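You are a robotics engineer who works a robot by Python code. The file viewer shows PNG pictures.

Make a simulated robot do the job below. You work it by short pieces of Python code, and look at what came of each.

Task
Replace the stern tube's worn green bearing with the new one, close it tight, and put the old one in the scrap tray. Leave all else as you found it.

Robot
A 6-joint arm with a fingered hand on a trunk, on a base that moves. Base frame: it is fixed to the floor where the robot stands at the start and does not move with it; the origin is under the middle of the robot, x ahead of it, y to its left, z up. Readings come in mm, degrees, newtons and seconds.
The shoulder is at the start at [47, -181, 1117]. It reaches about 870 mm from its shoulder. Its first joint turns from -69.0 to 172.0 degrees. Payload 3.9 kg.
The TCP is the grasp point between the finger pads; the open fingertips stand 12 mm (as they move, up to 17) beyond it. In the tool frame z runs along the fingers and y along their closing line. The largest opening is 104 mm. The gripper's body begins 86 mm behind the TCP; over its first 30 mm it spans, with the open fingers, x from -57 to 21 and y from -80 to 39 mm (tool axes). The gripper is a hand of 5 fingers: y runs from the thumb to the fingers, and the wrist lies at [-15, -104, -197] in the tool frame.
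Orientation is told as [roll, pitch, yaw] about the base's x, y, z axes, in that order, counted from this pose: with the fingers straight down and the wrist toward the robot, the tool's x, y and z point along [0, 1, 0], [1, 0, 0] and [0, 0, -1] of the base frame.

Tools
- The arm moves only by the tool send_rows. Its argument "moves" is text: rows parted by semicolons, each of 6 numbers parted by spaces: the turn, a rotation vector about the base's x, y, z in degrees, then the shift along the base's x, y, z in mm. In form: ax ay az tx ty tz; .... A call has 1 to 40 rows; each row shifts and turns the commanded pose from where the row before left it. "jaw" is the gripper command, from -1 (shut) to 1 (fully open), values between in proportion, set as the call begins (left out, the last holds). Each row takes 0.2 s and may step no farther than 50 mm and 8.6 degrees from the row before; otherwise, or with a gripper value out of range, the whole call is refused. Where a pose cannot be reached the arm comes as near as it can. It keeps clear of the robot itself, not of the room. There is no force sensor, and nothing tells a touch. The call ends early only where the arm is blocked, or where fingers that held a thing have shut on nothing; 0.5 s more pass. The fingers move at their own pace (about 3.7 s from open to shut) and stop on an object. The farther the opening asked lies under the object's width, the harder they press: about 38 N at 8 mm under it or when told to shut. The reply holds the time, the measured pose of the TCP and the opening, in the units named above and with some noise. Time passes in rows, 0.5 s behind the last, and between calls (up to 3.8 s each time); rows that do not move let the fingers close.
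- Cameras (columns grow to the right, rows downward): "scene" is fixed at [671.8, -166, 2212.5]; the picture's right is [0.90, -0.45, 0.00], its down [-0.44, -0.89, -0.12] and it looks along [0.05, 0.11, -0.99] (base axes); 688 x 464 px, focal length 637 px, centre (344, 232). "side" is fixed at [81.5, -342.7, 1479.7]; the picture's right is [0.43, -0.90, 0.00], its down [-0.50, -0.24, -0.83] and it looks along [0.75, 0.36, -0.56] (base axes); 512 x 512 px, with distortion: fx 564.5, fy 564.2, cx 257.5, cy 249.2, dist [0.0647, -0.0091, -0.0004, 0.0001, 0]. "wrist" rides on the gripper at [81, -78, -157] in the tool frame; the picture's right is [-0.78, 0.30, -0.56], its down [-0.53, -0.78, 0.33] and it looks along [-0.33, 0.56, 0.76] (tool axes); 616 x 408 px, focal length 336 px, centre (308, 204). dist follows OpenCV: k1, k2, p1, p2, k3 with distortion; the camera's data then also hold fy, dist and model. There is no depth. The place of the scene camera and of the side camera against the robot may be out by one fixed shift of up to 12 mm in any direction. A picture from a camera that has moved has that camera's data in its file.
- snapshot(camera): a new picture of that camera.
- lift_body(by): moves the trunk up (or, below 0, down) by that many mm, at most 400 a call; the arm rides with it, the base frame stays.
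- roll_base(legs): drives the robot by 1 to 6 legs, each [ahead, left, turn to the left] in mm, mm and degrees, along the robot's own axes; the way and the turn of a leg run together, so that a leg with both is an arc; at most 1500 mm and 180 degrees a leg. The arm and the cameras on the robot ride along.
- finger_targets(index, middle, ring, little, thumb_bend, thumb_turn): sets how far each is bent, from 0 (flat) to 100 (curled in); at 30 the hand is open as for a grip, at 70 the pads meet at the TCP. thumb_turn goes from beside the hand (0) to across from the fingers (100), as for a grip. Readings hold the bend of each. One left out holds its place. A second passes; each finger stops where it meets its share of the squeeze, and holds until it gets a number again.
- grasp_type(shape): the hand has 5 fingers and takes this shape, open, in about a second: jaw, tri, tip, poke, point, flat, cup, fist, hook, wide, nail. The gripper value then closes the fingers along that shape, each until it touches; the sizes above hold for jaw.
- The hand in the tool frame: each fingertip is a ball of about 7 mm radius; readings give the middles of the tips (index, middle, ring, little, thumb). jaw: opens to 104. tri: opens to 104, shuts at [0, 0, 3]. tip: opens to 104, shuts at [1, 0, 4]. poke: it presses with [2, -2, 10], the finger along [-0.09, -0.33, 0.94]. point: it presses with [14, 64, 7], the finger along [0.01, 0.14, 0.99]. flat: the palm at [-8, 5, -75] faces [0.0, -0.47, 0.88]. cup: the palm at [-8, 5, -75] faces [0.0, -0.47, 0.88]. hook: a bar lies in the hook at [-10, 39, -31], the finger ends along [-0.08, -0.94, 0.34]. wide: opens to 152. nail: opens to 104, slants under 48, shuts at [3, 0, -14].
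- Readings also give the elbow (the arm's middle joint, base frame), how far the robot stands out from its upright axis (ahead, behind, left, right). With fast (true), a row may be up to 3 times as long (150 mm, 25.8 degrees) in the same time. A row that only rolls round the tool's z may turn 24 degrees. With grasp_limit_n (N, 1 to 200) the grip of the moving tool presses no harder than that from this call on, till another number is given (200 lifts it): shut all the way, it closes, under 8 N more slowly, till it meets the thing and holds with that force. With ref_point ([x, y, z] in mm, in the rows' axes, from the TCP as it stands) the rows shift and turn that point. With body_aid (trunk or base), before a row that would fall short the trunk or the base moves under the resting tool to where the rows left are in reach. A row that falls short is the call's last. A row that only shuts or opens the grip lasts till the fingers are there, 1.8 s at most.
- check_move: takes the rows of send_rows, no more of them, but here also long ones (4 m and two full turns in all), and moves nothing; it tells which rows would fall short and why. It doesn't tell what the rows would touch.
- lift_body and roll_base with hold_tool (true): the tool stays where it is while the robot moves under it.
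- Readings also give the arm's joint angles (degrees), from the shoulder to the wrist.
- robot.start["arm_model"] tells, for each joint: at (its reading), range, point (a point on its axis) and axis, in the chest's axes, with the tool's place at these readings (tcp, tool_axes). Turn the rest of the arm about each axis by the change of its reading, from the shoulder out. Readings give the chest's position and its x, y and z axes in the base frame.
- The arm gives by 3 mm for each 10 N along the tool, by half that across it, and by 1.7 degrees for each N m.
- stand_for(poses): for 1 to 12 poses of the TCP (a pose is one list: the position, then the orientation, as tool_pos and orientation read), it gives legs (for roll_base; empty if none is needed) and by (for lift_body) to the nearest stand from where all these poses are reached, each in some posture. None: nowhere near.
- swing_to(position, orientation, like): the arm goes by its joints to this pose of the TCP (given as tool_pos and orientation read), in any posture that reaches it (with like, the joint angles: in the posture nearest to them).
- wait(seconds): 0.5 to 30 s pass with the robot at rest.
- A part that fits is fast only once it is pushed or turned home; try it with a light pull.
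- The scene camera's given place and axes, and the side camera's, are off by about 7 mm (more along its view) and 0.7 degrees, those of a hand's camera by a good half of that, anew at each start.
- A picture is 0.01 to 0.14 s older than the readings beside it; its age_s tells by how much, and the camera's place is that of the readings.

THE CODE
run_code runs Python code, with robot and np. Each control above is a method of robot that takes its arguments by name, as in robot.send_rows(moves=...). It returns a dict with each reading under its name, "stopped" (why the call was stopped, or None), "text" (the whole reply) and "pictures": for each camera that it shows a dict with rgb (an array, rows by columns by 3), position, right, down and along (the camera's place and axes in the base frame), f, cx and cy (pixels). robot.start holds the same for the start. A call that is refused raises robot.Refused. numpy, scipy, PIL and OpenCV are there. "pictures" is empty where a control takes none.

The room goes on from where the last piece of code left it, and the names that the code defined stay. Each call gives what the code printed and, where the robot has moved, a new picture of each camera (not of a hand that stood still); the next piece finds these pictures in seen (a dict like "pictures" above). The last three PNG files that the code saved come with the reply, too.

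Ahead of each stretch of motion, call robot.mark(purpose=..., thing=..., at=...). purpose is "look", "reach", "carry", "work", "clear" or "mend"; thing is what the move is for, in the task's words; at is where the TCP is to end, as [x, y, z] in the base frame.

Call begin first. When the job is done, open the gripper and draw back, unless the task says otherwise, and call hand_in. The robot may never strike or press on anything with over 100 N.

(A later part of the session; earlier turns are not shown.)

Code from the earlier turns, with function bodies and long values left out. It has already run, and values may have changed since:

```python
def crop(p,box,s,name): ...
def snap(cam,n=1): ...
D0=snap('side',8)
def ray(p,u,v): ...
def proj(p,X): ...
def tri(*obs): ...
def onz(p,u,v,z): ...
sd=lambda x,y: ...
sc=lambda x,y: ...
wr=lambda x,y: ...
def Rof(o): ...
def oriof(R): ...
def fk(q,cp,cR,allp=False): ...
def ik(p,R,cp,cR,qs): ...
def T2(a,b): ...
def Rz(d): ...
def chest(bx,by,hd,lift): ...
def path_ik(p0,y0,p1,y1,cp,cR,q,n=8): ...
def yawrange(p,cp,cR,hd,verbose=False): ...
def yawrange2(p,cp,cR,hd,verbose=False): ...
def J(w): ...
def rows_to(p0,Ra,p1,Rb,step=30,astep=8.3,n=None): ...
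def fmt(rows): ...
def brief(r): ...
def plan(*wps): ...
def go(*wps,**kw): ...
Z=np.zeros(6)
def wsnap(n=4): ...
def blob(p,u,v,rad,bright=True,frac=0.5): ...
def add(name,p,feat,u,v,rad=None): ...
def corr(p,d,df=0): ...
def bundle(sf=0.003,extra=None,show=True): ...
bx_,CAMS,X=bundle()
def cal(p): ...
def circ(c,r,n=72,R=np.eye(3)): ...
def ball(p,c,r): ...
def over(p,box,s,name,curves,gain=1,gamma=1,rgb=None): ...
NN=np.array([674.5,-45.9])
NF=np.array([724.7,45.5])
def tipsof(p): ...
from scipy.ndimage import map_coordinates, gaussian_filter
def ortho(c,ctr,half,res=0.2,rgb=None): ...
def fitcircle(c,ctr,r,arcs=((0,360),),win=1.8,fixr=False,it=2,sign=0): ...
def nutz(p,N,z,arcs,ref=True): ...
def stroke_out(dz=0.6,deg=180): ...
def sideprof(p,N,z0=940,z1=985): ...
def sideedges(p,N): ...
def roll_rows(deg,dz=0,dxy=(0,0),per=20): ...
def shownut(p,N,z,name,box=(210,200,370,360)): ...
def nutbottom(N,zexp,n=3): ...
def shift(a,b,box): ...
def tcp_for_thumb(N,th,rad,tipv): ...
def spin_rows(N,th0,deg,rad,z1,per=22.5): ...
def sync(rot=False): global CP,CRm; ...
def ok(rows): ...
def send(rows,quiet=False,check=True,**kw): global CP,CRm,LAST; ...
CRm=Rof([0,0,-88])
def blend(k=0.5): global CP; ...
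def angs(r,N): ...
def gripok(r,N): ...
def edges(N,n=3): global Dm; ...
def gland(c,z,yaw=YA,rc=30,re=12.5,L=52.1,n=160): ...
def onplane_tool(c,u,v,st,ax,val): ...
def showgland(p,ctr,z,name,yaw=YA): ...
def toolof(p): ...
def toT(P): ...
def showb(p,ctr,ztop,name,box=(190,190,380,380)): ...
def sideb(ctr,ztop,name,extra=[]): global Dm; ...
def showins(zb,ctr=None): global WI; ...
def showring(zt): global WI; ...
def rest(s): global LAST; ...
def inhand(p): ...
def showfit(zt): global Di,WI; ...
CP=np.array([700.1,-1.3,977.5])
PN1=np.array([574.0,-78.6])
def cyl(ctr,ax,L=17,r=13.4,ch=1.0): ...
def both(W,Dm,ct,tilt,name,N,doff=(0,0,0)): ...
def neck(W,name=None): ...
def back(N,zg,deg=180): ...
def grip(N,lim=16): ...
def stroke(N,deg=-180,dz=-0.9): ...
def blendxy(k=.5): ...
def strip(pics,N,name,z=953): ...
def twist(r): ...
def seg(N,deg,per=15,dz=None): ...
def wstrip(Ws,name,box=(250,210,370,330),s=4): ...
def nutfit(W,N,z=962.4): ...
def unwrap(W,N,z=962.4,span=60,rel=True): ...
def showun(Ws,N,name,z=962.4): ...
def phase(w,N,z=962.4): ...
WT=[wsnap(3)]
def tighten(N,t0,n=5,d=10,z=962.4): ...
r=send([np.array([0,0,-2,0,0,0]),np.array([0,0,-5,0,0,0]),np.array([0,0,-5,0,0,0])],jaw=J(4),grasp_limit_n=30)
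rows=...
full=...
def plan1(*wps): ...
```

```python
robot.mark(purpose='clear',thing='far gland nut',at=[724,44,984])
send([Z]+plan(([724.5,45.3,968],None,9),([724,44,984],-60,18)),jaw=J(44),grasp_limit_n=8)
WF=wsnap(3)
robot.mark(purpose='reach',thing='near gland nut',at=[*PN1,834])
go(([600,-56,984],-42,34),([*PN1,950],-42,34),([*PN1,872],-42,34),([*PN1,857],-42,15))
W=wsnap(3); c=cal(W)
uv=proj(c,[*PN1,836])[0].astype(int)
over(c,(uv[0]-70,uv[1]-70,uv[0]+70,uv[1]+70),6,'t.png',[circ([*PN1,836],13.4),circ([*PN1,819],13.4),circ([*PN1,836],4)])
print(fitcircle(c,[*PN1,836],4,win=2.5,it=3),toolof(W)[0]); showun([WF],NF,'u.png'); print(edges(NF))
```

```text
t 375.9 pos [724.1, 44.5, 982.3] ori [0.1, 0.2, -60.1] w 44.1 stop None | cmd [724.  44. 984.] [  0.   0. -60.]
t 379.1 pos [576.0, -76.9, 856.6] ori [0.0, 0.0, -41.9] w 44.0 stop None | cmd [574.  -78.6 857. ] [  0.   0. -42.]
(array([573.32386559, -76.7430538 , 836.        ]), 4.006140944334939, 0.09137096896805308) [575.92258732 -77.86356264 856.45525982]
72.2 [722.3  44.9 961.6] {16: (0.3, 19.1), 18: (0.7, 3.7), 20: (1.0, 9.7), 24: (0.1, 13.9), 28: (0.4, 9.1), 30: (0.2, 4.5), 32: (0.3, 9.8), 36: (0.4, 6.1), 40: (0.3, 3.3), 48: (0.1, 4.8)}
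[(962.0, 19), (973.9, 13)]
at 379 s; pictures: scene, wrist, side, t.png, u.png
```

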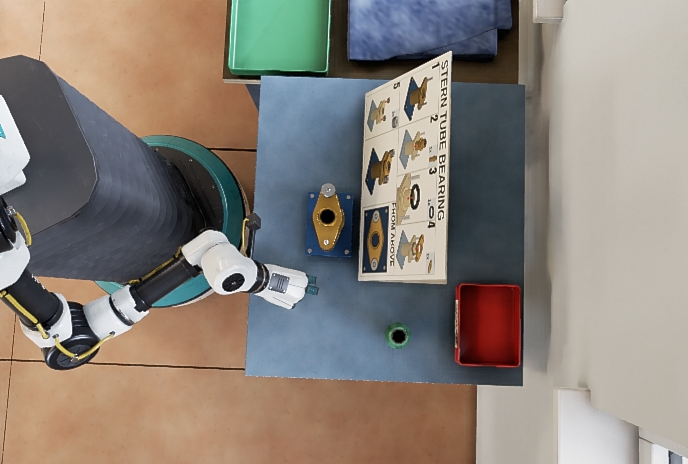

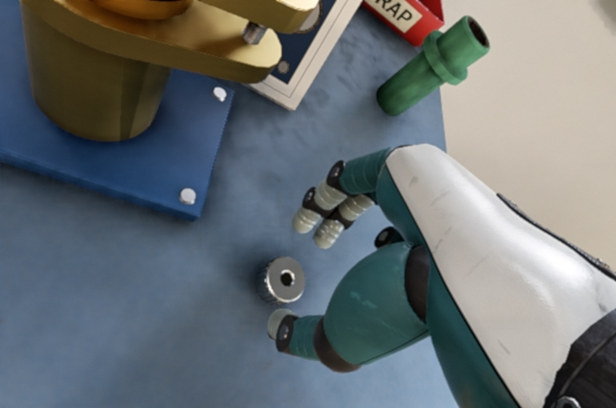

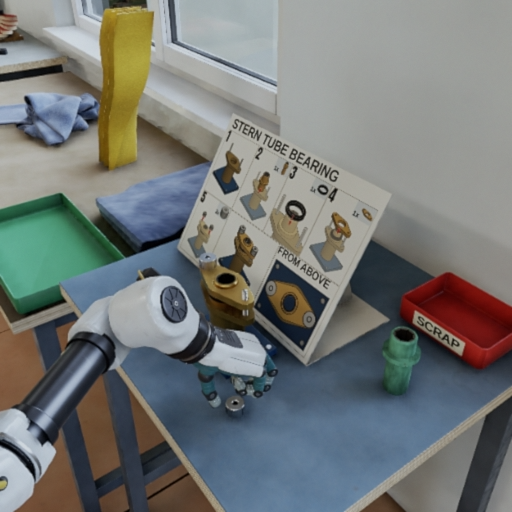

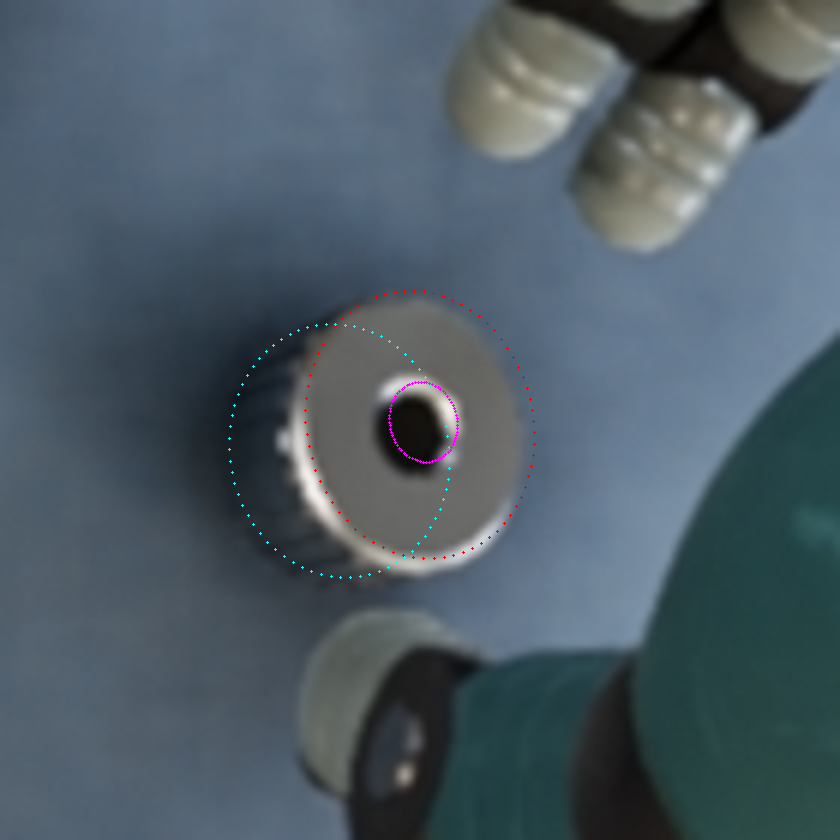

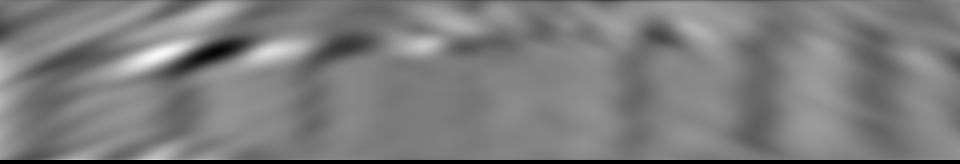

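```python
P=CP[:2]+[-2.2,0.0]
go(([*P,838],None,12),([*P,834.5],None,4),jaw=J(38))
send([Z],jaw=J(24),grasp_limit_n=8)
r=send([Z],jaw=J(10),grasp_limit_n=16)
print(angs(r,PN1))
W=wsnap(3); c=cal(W); WA=W
uv=proj(c,[*PN1,836])[0].astype(int)
over(c,(uv[0]-70,uv[1]-70,uv[0]+70,uv[1]+70),6,'t.png',[circ([*PN1,836],13.4),circ([*PN1,819],13.4),circ([*PN1,836],4)])
print(fitcircle(c,[*PN1,836],4,win=2.5,it=3),toolof(W)[0])
for y1,y2,y3 in ((-35,-10,60),(-35,-25,10),(-40,-35,0)):
    rows=plan(([*P,846],None,12),([585,-72,985],y1,35),([640,-55,1003],y2,30),([670,-47,1003],y3,25),([*NN,1003],90,10))
    print(len(rows),ok(rows))
```

```text
t 380.2 pos [572.6, -78.4, 834.7] ori [0.0, 0.0, -41.9] w 38.6 stop None | cmd [571.8 -78.6 834.5] [  0.   0. -42.]
t 381.4 pos [572.6, -78.5, 834.9] ori [0.0, -0.1, -41.9] w 26.0 stop None | cmd [571.8 -78.6 834.5] [  0.   0. -42.]
t 382.1 pos [572.6, -78.5, 834.8] ori [0.1, -0.1, -42.1] w 22.5 stop None | cmd [571.8 -78.6 834.5] [  0.   0. -42.]
('nut in tool', array([0.9, 1.1]), 'ang', array([  22.,  -36., -179.]), 'rad', array([18.9, 18.2, 18. ]), [[7.9, 18.7, 4.0], [-9.7, 15.9, 3.3], [0.5, -16.9, 1.6]], [61.0, 64.0, 100.0, 100.0, 62.0, 100.0])
(array([574.93732744, -77.39221881, 836.        ]), 3.9949150752076195, 0.08464591408474487) [573.08343086 -78.47254553 835.14962726]
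22 (True, 'every row is in reach')
23 (True, 'every row is in reach')
24 (True, 'every row is in reach')
at 382 s; pictures: scene, wrist, side, t.png
```

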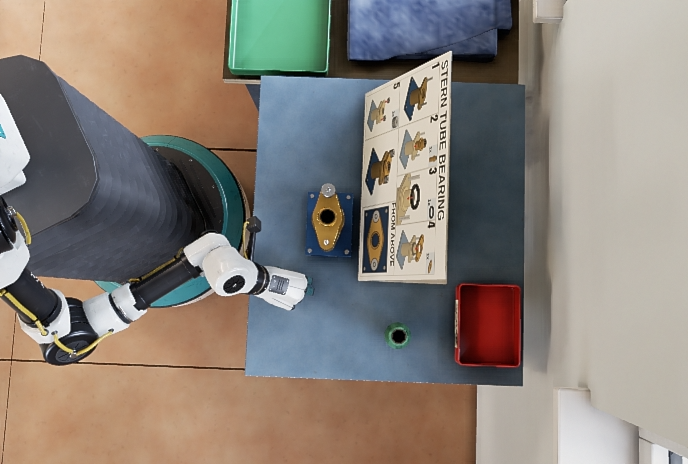

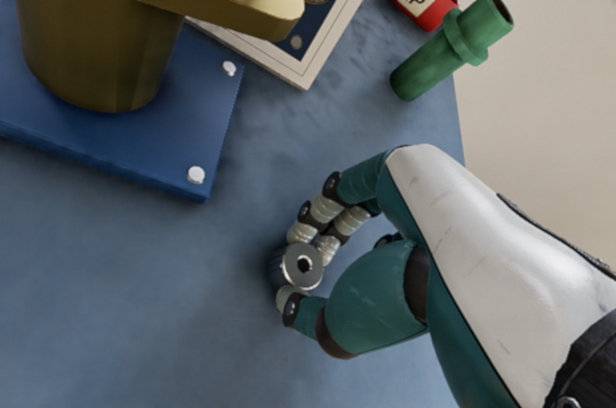

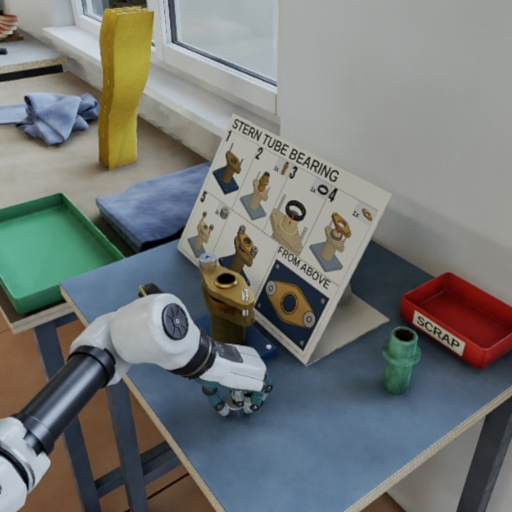

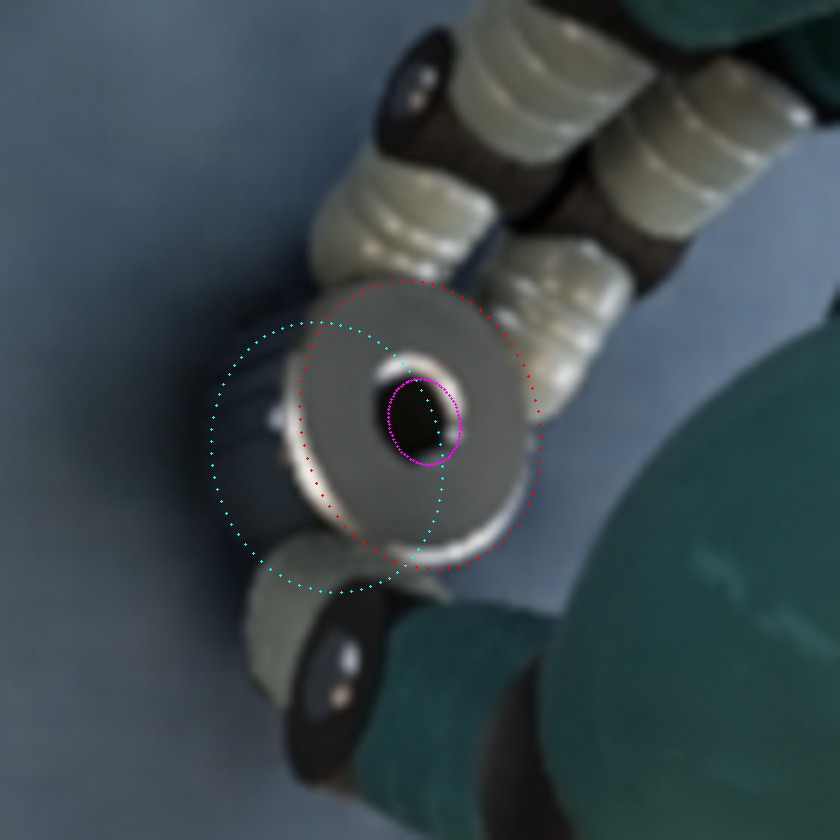

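```python
robot.mark(purpose='carry',thing='near gland nut',at=[*NN,965])
r=go(([*P,846],None,12),([585,-72,985],-35,35),([640,-55,1003],-12,30),([670,-47,1003],60,25),([*NN,1003],85,10))
print(angs(r,NN),r['joint angles'])
W=wsnap(3); c=cal(W); WB=W; Dm=snap('side',4)
print(toolof(W)[0],shift(WA,WB,(294,250,320,280)))
h=inhand(W); print('in hand',fitcircle(h,[0.5,0.5,-1],4,win=2.5,it=3))
print(both(W,Dm,(1.0,0.2,7.6),(0,1),'t.png',NN)); print(proj(c,toolof(W)[0]+toolof(W)[1]@np.array([1,.2,7.6])-[0,0,12])[0].astype(int))
```

```text
t 386.9 pos [675.4, -45.7, 1002.3] ori [0.0, 0.1, 85.0] w 21.4 stop None | cmd [ 674.5  -45.9 1003. ] [ 0.  0. 85.]
('nut in tool', array([ 0.9, -0.3]), 'ang', array([  20.,  -32., -179.]), 'rad', array([19.8, 19.4, 16.6]), [[7.6, 18.3, 4.0], [-9.5, 16.1, 3.6], [0.5, -16.9, 1.6]], [61.0, 64.0, 100.0, 100.0, 62.0, 100.0]) [29.0, 40.5, 0.0, 83.0, 77.5, -108.7, -75.4]
[ 676.08903665  -47.16391441 1002.5328446 ] (array([0.01, 0.01], dtype=float32), 0.819)
in hand (array([ 2.17891915,  0.5673423 , -1.        ]), 4.018780446487414, 0.09214101462829305)
[675.06124926 -47.03500199 986.43699409]
[286 273]
at 387 s; pictures: scene, wrist, side, t.png
```

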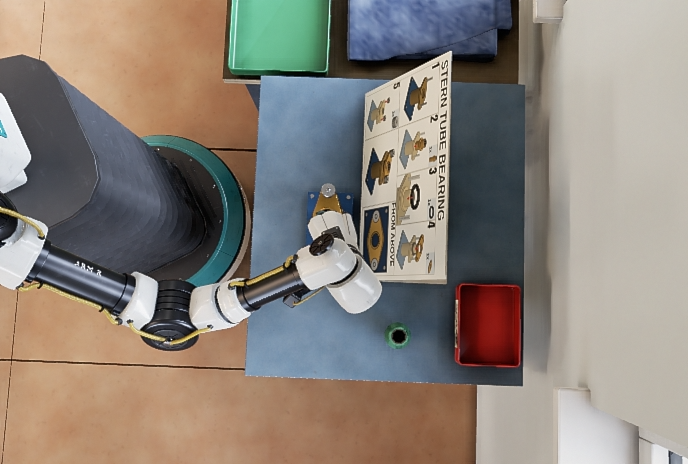

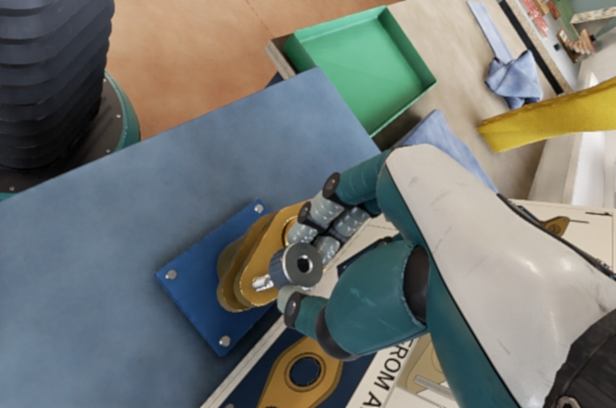

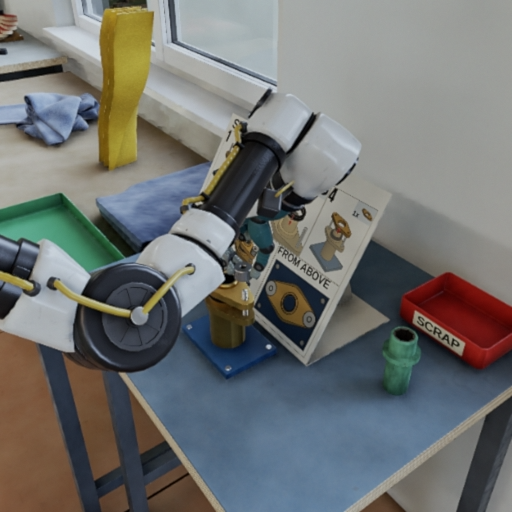

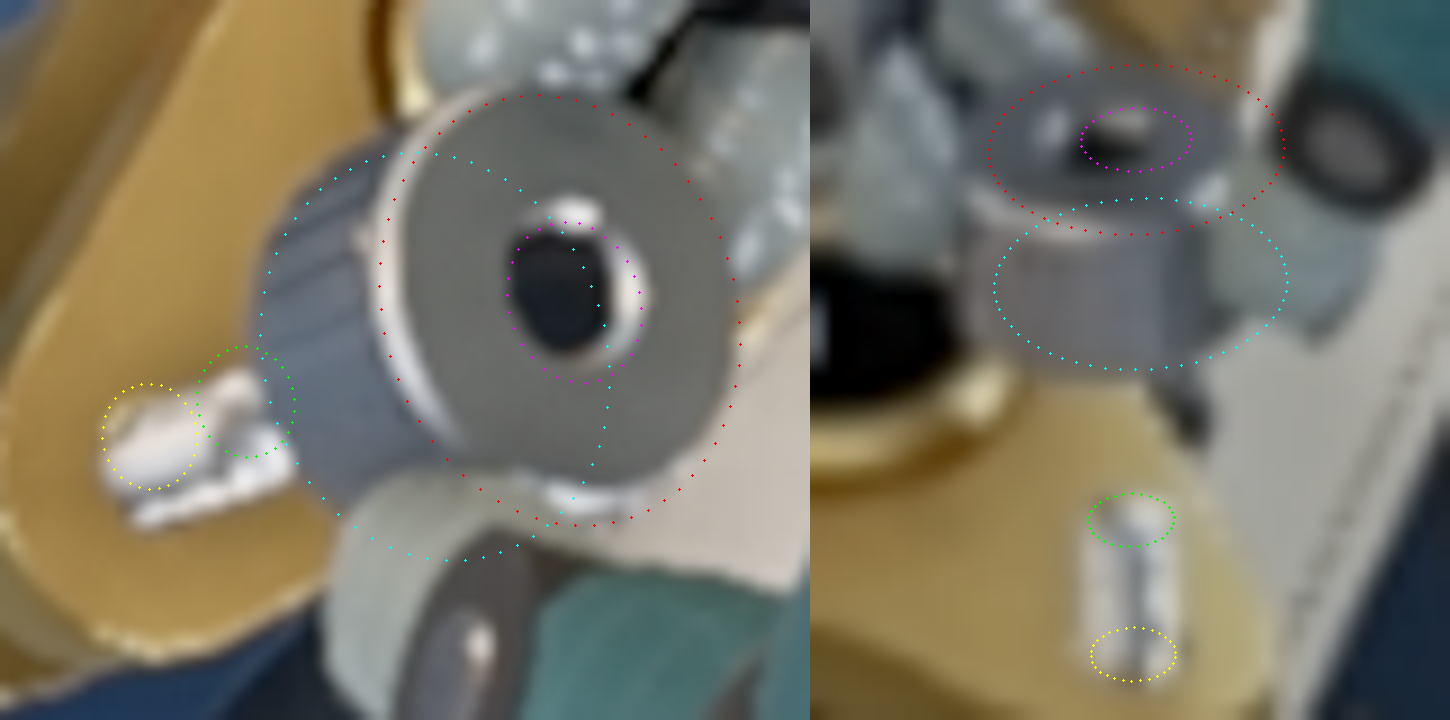

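```python
st=onz(c,286-45+247/9,273-40+427/9,960); tp,R=toolof(W)
nb=tp+R@np.array([1.5,0.5,16.1]); print(st,nb,st[:2]-nb[:2])
P=CP[:2]+np.clip((st[:2]-nb[:2])*0.85,-2,2)
r=go(([*P,985],None,10),([*P,981],None,4))
W=wsnap(3); Dm=snap('side',4); print(toolof(W)[0]); WC=W
print(both(W,Dm,(1.5,0.6,7.6),(0,1),'t.png',NN))
```

```text
[675.10771411 -47.60619345 960.        ] [674.60214332 -46.54485034 986.43718084] [ 0.5055708  -1.06134312]
t 388.7 pos [673.7, -47.0, 980.3] ori [0.1, 0.0, 85.1] w 21.4 stop None | cmd [674.9 -46.8 981. ] [ 0.  0. 85.]
[675.00962324 -47.52918845 981.29288169]
[673.52794037 -46.95555705 965.19646557]
at 389 s; pictures: scene, wrist, side, t.png
```

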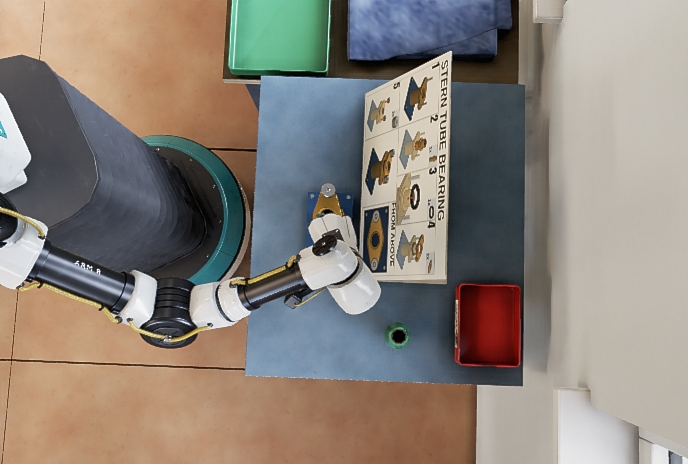

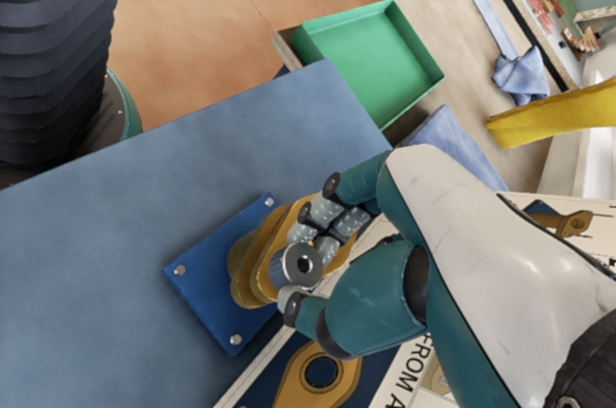

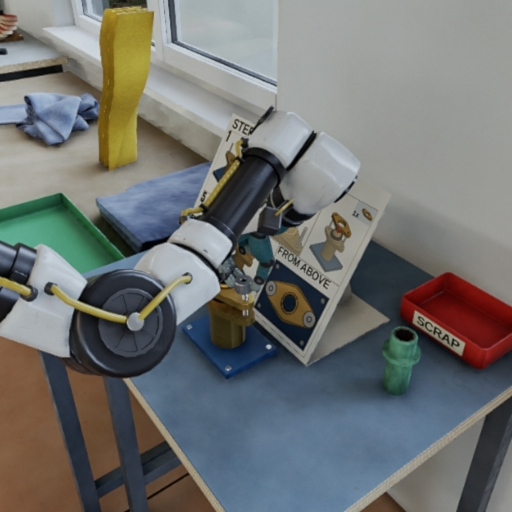

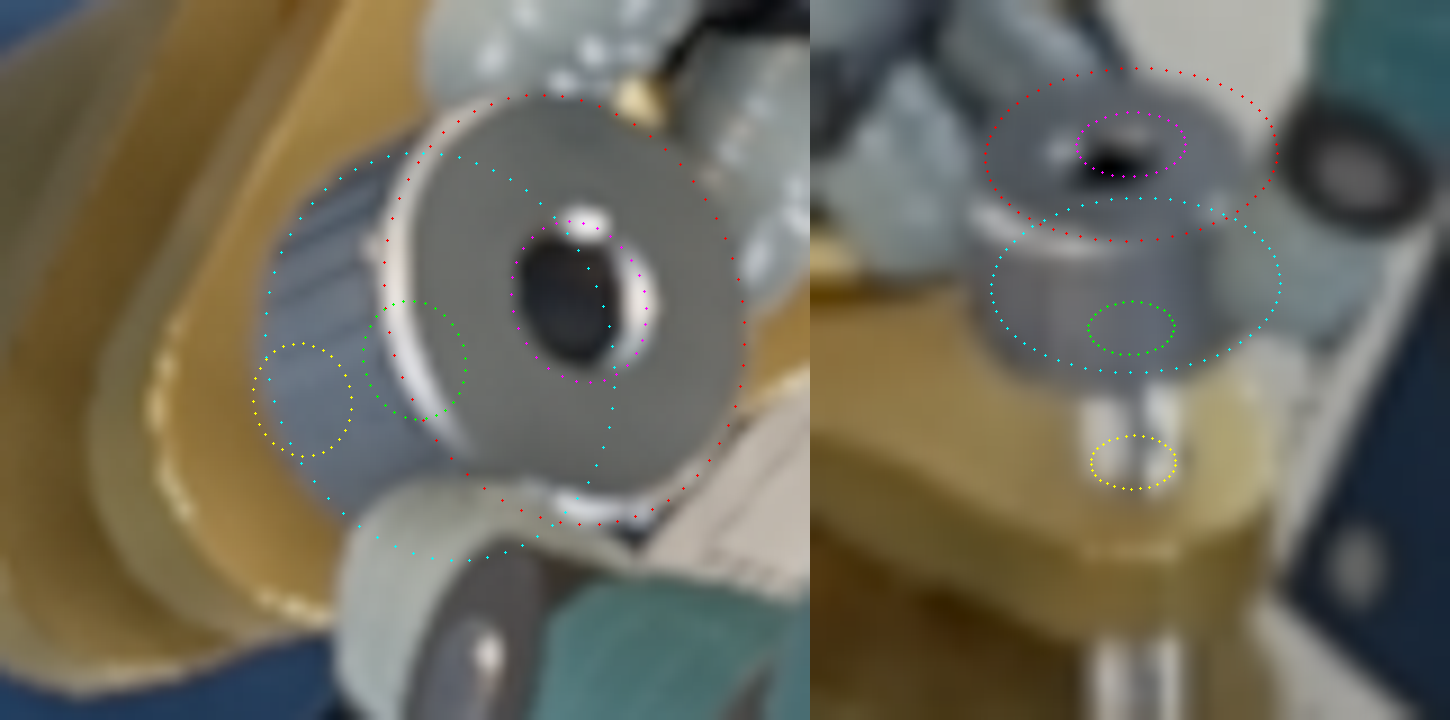

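```python
def ortho(p,ctr,z,h=20,res=.25):
    c=cal(p); g=np.arange(-h,h,res); P=np.stack([ctr[0]+g[None,:]+0*g[:,None],ctr[1]+g[:,None]+0*g[None,:],np.full((len(g),len(g)),z)],-1)
    uv=proj(c,P.reshape(-1,3))-.5
    return {'rgb':np.stack([map_coordinates(c['rgb'][...,k],[uv[:,1],uv[:,0]],order=3).reshape(len(g),len(g)) for k in range(3)],-1)}
sh=[]
for k in ('s1','s2','s3','s4'):
    try:
        s,cc=shift(ortho(WB,X[k],X[k][2],10),ortho(W,X[k],X[k][2],10),(0,0,80,80)); print(k,s*.25,cc)
        if cc>.93: sh.append(s*.25)
    except Exception as e: print(k,'-')
tp,R=toolof(W); nb=tp+R@np.array([1.5,0.5,16.1]); d=st[:2]+np.mean(sh,0)-nb[:2]; print(d)
d=0.5*np.clip(d,-2.5,2.5)+0.5*np.array([1.6,-0.4]); print(d)
P=CP[:2]+d*.85
r=go(([*P,980.3],None,3),([*P,979.5],None,1),([*P,972],None,1.5))
print(angs(r,NN))
W=wsnap(3); Dm=snap('side',4); print(toolof(W)[0],shift(WC,W,(294,250,316,280)))
print(both(W,Dm,(1.5,0.6,7.6),(0,1),'t.png',NN))
```

```text
s1 [1.14 1.29] 0.974
s2 [1.165 0.945] 0.979
s3 [0.92   1.1325] 0.966
s4 -
[2.65062224 0.42369469]
[2.05       0.01184734]
t 390.4 pos [677.5, -48.1, 971.0] ori [0.1, 0.0, 85.1] w 20.8 stop None | cmd [676.7 -46.8 972. ] [ 0.  0. 85.]
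('nut in tool', array([3.2, 1.9]), 'ang', array([  20.,  -42., -167.]), 'rad', array([17. , 19.1, 19.3]), [[8.9, 17.9, 2.7], [-9.7, 16.0, 2.9], [-1.1, -16.9, 3.6]], [62.0, 64.0, 100.0, 100.0, 62.0, 100.0])
[677.52872192 -48.85495321 972.20762907] (array([0.49, 1.17], dtype=float32), 0.957)
[676.04923896 -48.23252005 956.1129827 ]
at 390 s; pictures: scene, wrist, side, t.png
```

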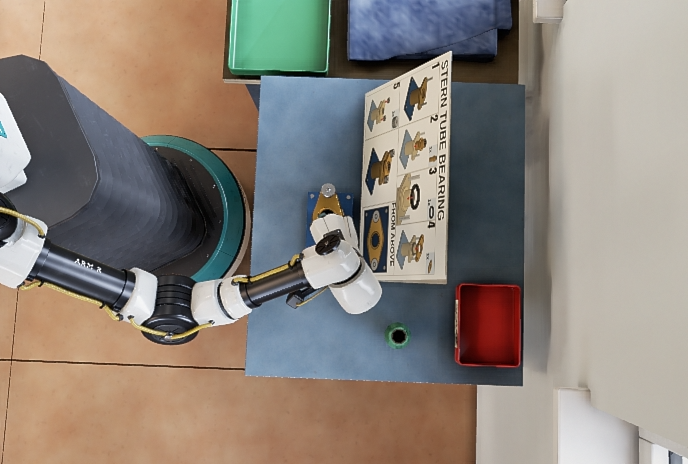

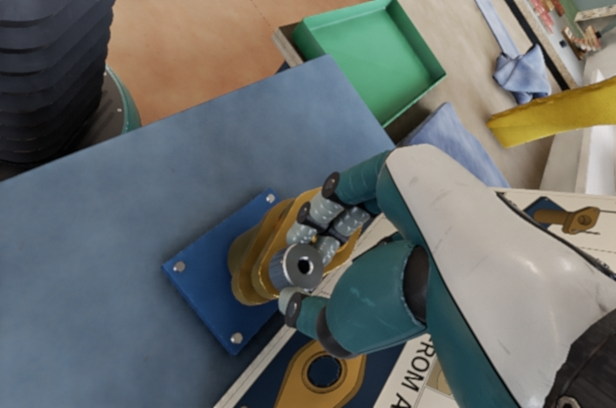

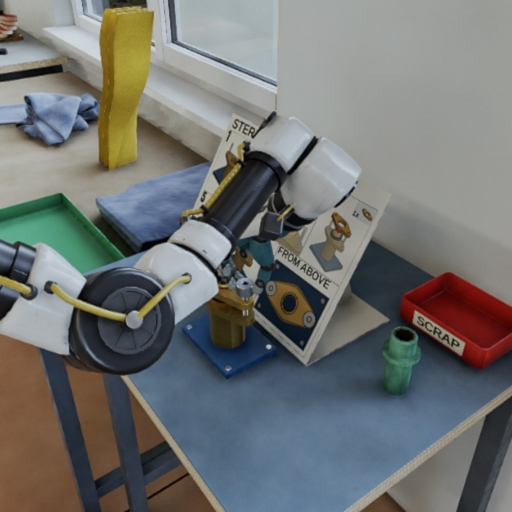

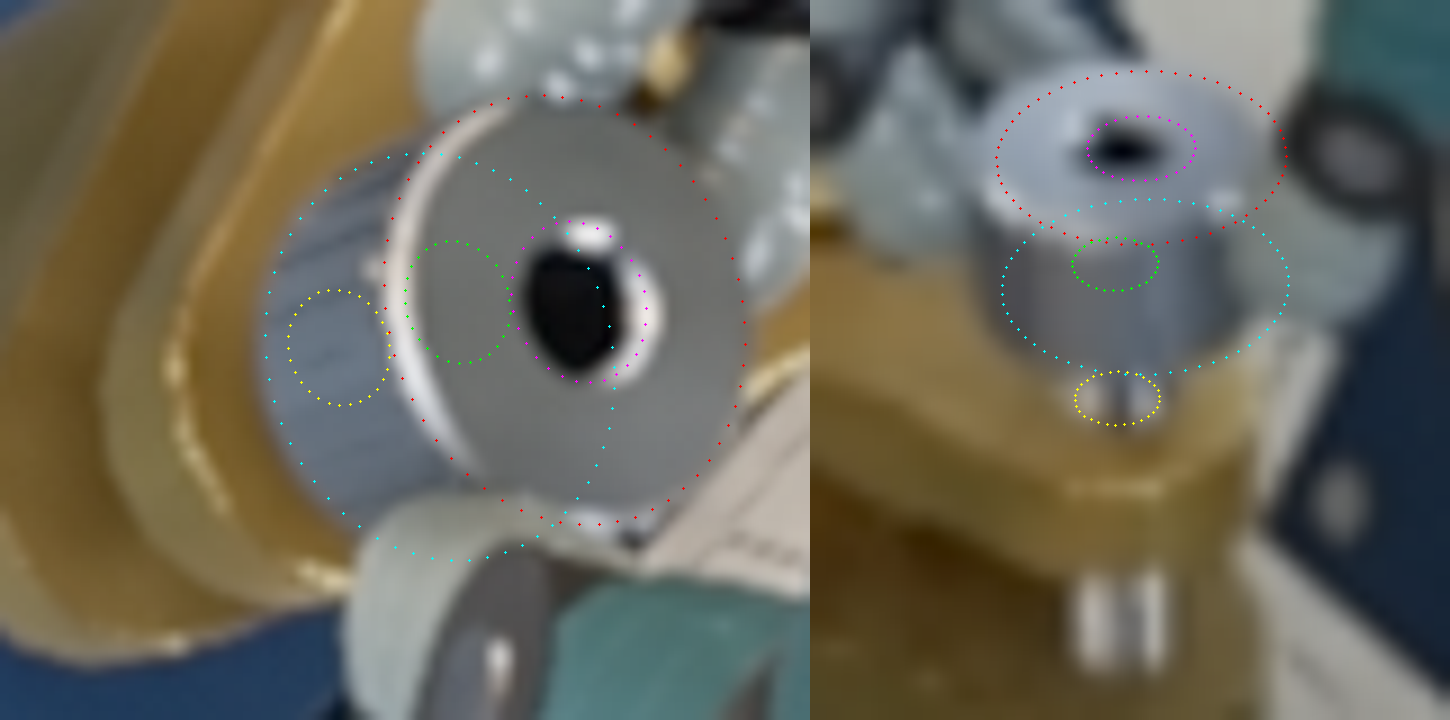

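```python
r=go(([CP[0]-0.9,CP[1]+0.9,970.5],None,2.1),([CP[0]-0.9,CP[1]+0.9,964.5],None,2.0))
print(angs(r,NN)); print(edges(NN))
W=wsnap(2); print(shift(WC,W,(294,250,316,280)))
e=edges(NN)
if r['tool_pos'][2]<968 and np.abs(shift(WC,W,(294,250,316,280))[0]).max()<3:
    robot.mark(purpose='work',thing='near gland nut',at=[*NN,960])
    r=send(roll_rows(-185,-1.0,NN-CP[:2],per=18))
    print(angs(r,NN),r['joint angles']); print(edges(NN))
W=wsnap(3); Dm=snap('side',4)
print(both(W,Dm,(1.0,0.4,7.2),(0,0),'t.png',NN))
```

```text
t 391.4 pos [676.5, -47.1, 964.5] ori [0.0, 0.1, 85.0] w 21.9 stop None | cmd [675.8 -45.9 964.5] [ 0.  0. 85.]
('nut in tool', array([2.1, 1. ]), 'ang', array([  19.,  -38., -173.]), 'rad', array([18.4, 19.1, 17.4]), [[8.0, 18.4, 2.9], [-9.7, 16.0, 2.9], [0.0, -16.3, 2.7]], [62.0, 64.0, 100.0, 100.0, 62.0, 100.0])
[(942.5, 10), (950.1, 19), (966.9, 17), (979.0, 18)]
(array([0.92, 0.32], dtype=float32), 0.974)
t 394.2 pos [673.5, -45.3, 966.0] ori [0.1, 0.2, -100.0] w 20.4 stop None | cmd [674.5 -45.9 963.5] [   0.    0. -100.]
('nut in tool', array([1.1, 0.4]), 'ang', array([  27.,  -36., -174.]), 'rad', array([17.3, 17.3, 18.5]), [[8.9, 15.8, 3.1], [-9.1, 14.4, 3.6], [-0.8, -18.0, 1.5]], [63.0, 65.0, 100.0, 100.0, 62.0, 100.0]) [23.4, 7.8, 0.0, 86.0, -31.7, -110.8, 85.3]
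[(942.5, 13), (948.7, 16), (967.2, 28), (981.7, 6)]
[674.09288755 -46.37326829 949.65568637]
at 394 s; pictures: scene, wrist, side, t.png
```

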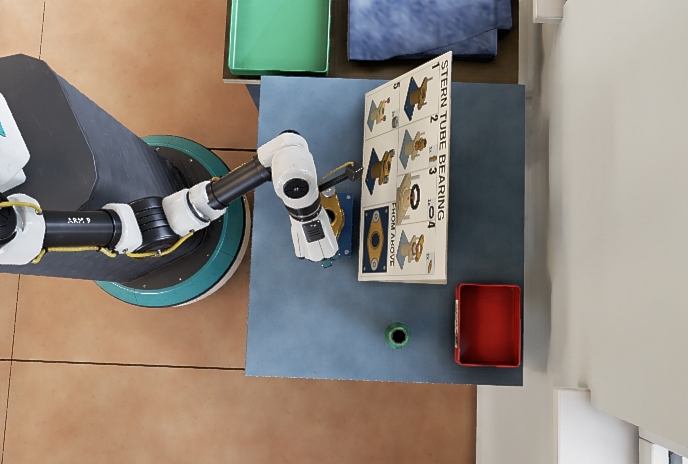

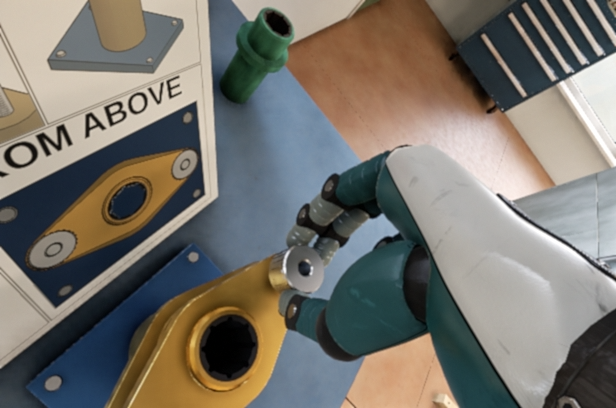

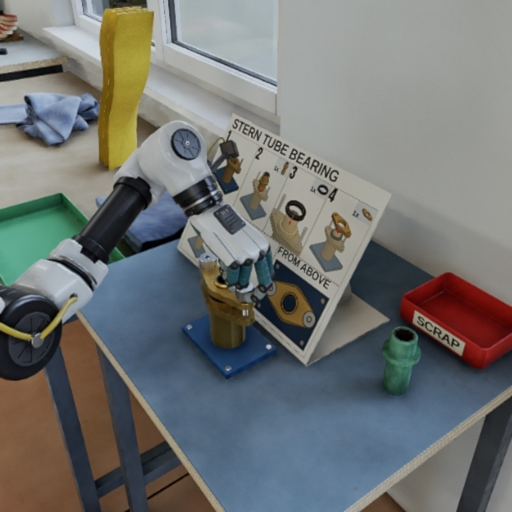

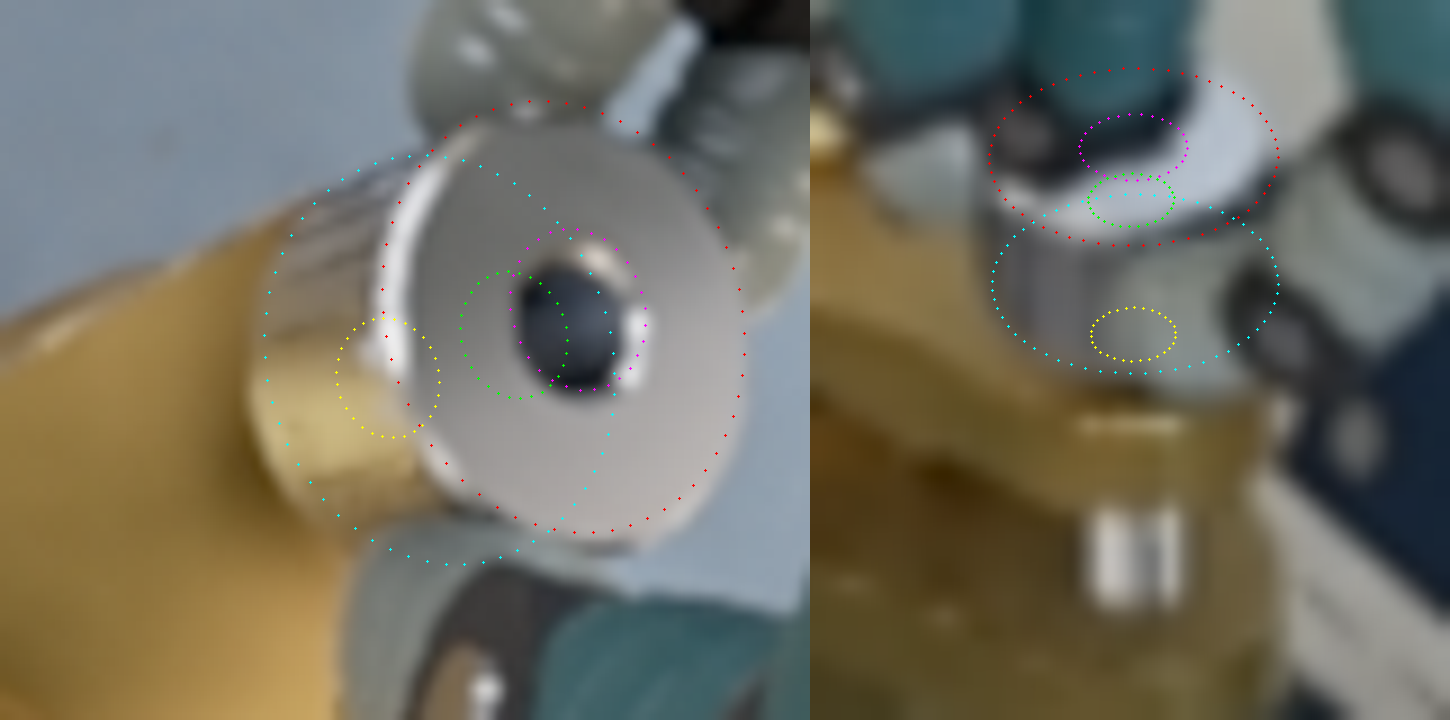

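```python
LOGF=[]; zt=966.8; tot=185
for i in range(3):
    r=back(NN,zt-3.3,188 if i==0 else 185); print(r['joint angles']); r=grip(NN)
    if not gripok(r,NN): break
    blend(0.4); r=stroke(NN,-185); zt-=0.64; tot+=185
    if not gripok(r,NN): break
print(edges(NN),tot)
```

```text
open 397.8 [673.2, -45.2, 963.7] [0.0, -0.1, 88.2] [(942.5, 10), (949.4, 21), (966.0, 12), (978.5, 26)]
[28.7, 37.3, 0.0, 77.5, 73.1, -108.4, -83.5]
 grip 19.8 ('nut in tool', array([-1. , -1.1]), 'ang', array([ 26., -22., 178.]), 'rad', array([19.1, 20.4, 17.9]))
 turned [676.4, -47.1, 961.9] [0.0, 0.1, -97.3] 19.4 ('nut in tool', array([-2. , -0.9]), 'ang', array([ 34., -20., 175.]), 'rad', array([19.3, 17.8, 18.1]))
open 405.4 [675.1, -47.2, 963.2] [0.0, -0.4, 88.3] [(942.5, 11), (948.9, 22), (965.4, 10), (977.4, 19)]
[28.8, 37.5, 0.0, 77.0, 73.4, -108.3, -84.0]
 grip 20.1 ('nut in tool', array([-1. ,  1.1]), 'ang', array([ 32., -29., 178.]), 'rad', array([17.9, 17.4, 18.3]))
 turned [675.2, -45.5, 960.8] [0.3, 0.2, -97.4] 19.7 ('nut in tool', array([-0.6,  0.5]), 'ang', array([  35.,  -29., -178.]), 'rad', array([18. , 17.2, 18.4]))
open 413.1 [674.3, -46.3, 962.8] [0.1, -0.1, 88.3] [(942.4, 11), (948.6, 24), (965.1, 9), (977.0, 20)]
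[29.0, 37.1, 0.0, 76.9, 72.7, -108.6, -83.8]
 grip 20.4 ('nut in tool', array([-0.5,  0.2]), 'ang', array([ 32., -24., 179.]), 'rad', array([18.3, 18.7, 18.5]))
 turned [675.1, -46.1, 961.5] [0.3, -0.1, -97.2] 18.8 ('nut in tool', array([-0.6, -0.1]), 'ang', array([  33.,  -27., -177.]), 'rad', array([18.6, 17.7, 18.5]))
[(942.6, 16), (948.2, 18), (964.1, 19), (977.8, 8)] 740
at 417 s; pictures: scene, wrist, side
```

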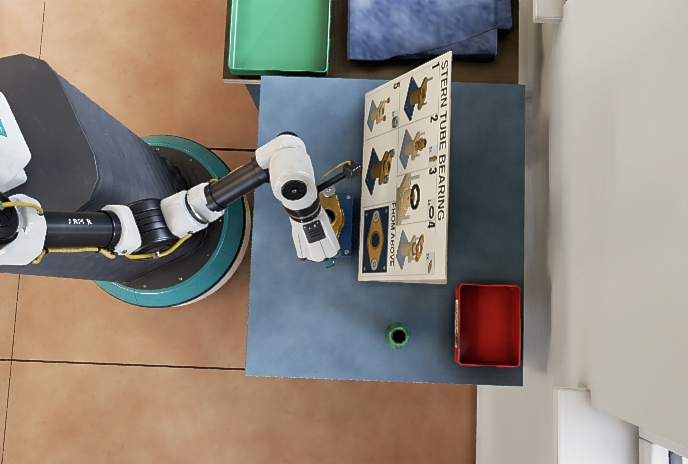

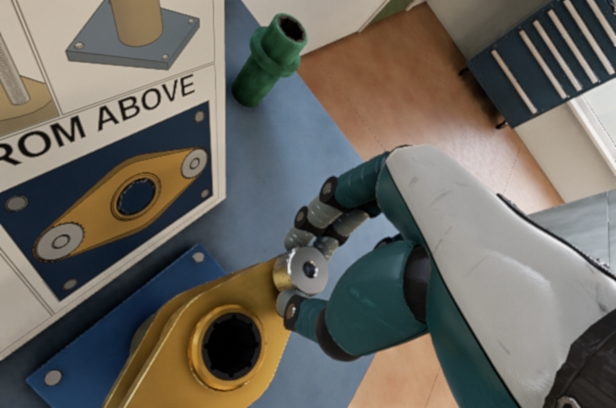

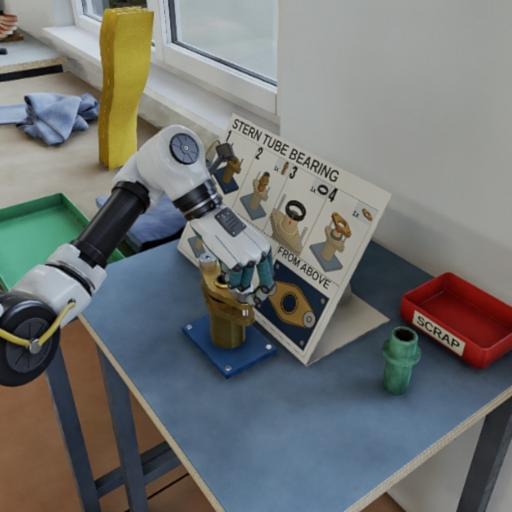

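```python
hit=False
for i in range(2):
    r=back(NN,zt-3.0,185); r=grip(NN)
    if not gripok(r,NN): hit=True; break
    blend(0.4); r=stroke(NN,-185,-0.7); zt-=0.64; tot+=185
    if not gripok(r,NN): hit=True; break
print(edges(NN),tot)
if not hit: back(NN,zt-2.8,185)
strip([a for a,b in LOGF]+[D0],NN,'t.png'); print(sideedges(D0,NN))
wstrip([b for a,b in LOGF],'w.png')
```

```text
open 420.8 [673.0, -47.2, 961.9] [-0.1, -0.3, 88.2] [(942.5, 11), (948.3, 24), (963.8, 10), (976.7, 19)]
 grip 17.0 ('nut in tool', array([-1.7,  1.1]), 'ang', array([ 37., -25., 176.]), 'rad', array([17. , 16.8, 18.5]))
 turned [675.8, -45.3, 959.8] [0.2, 0.0, -97.4] 16.2 ('nut in tool', array([-1.2,  0.8]), 'ang', array([ 37., -30., 178.]), 'rad', array([17.5, 17.2, 18.2]))
open 428.8 [674.7, -46.0, 961.1] [0.2, 0.0, 88.0] [(942.5, 12), (947.9, 22), (963.3, 12), (976.5, 16)]
 grip 18.9 ('nut in tool', array([ 0.6, -0. ]), 'ang', array([  28.,  -29., -179.]), 'rad', array([18.2, 17.8, 17.5]))
 turned [674.8, -45.5, 957.8] [0.0, 0.2, -97.3] 17.5 ('nut in tool', array([-0.2,  0.4]), 'ang', array([ 34., -28., 178.]), 'rad', array([17.4, 17. , 17.9]))
[(942.6, 18), (947.5, 13), (962.1, 16), (976.0, 8)] 1110
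open 436.7 [675.0, -45.8, 957.7] [0.0, -0.1, 88.0] [(942.5, 15), (947.5, 19), (962.6, 12), (975.6, 19)]
[(942.7, 19), (947.4, 6), (961.9, 24), (975.4, 19)]
at 437 s; pictures: scene, wrist, side, t.png, w.png
```

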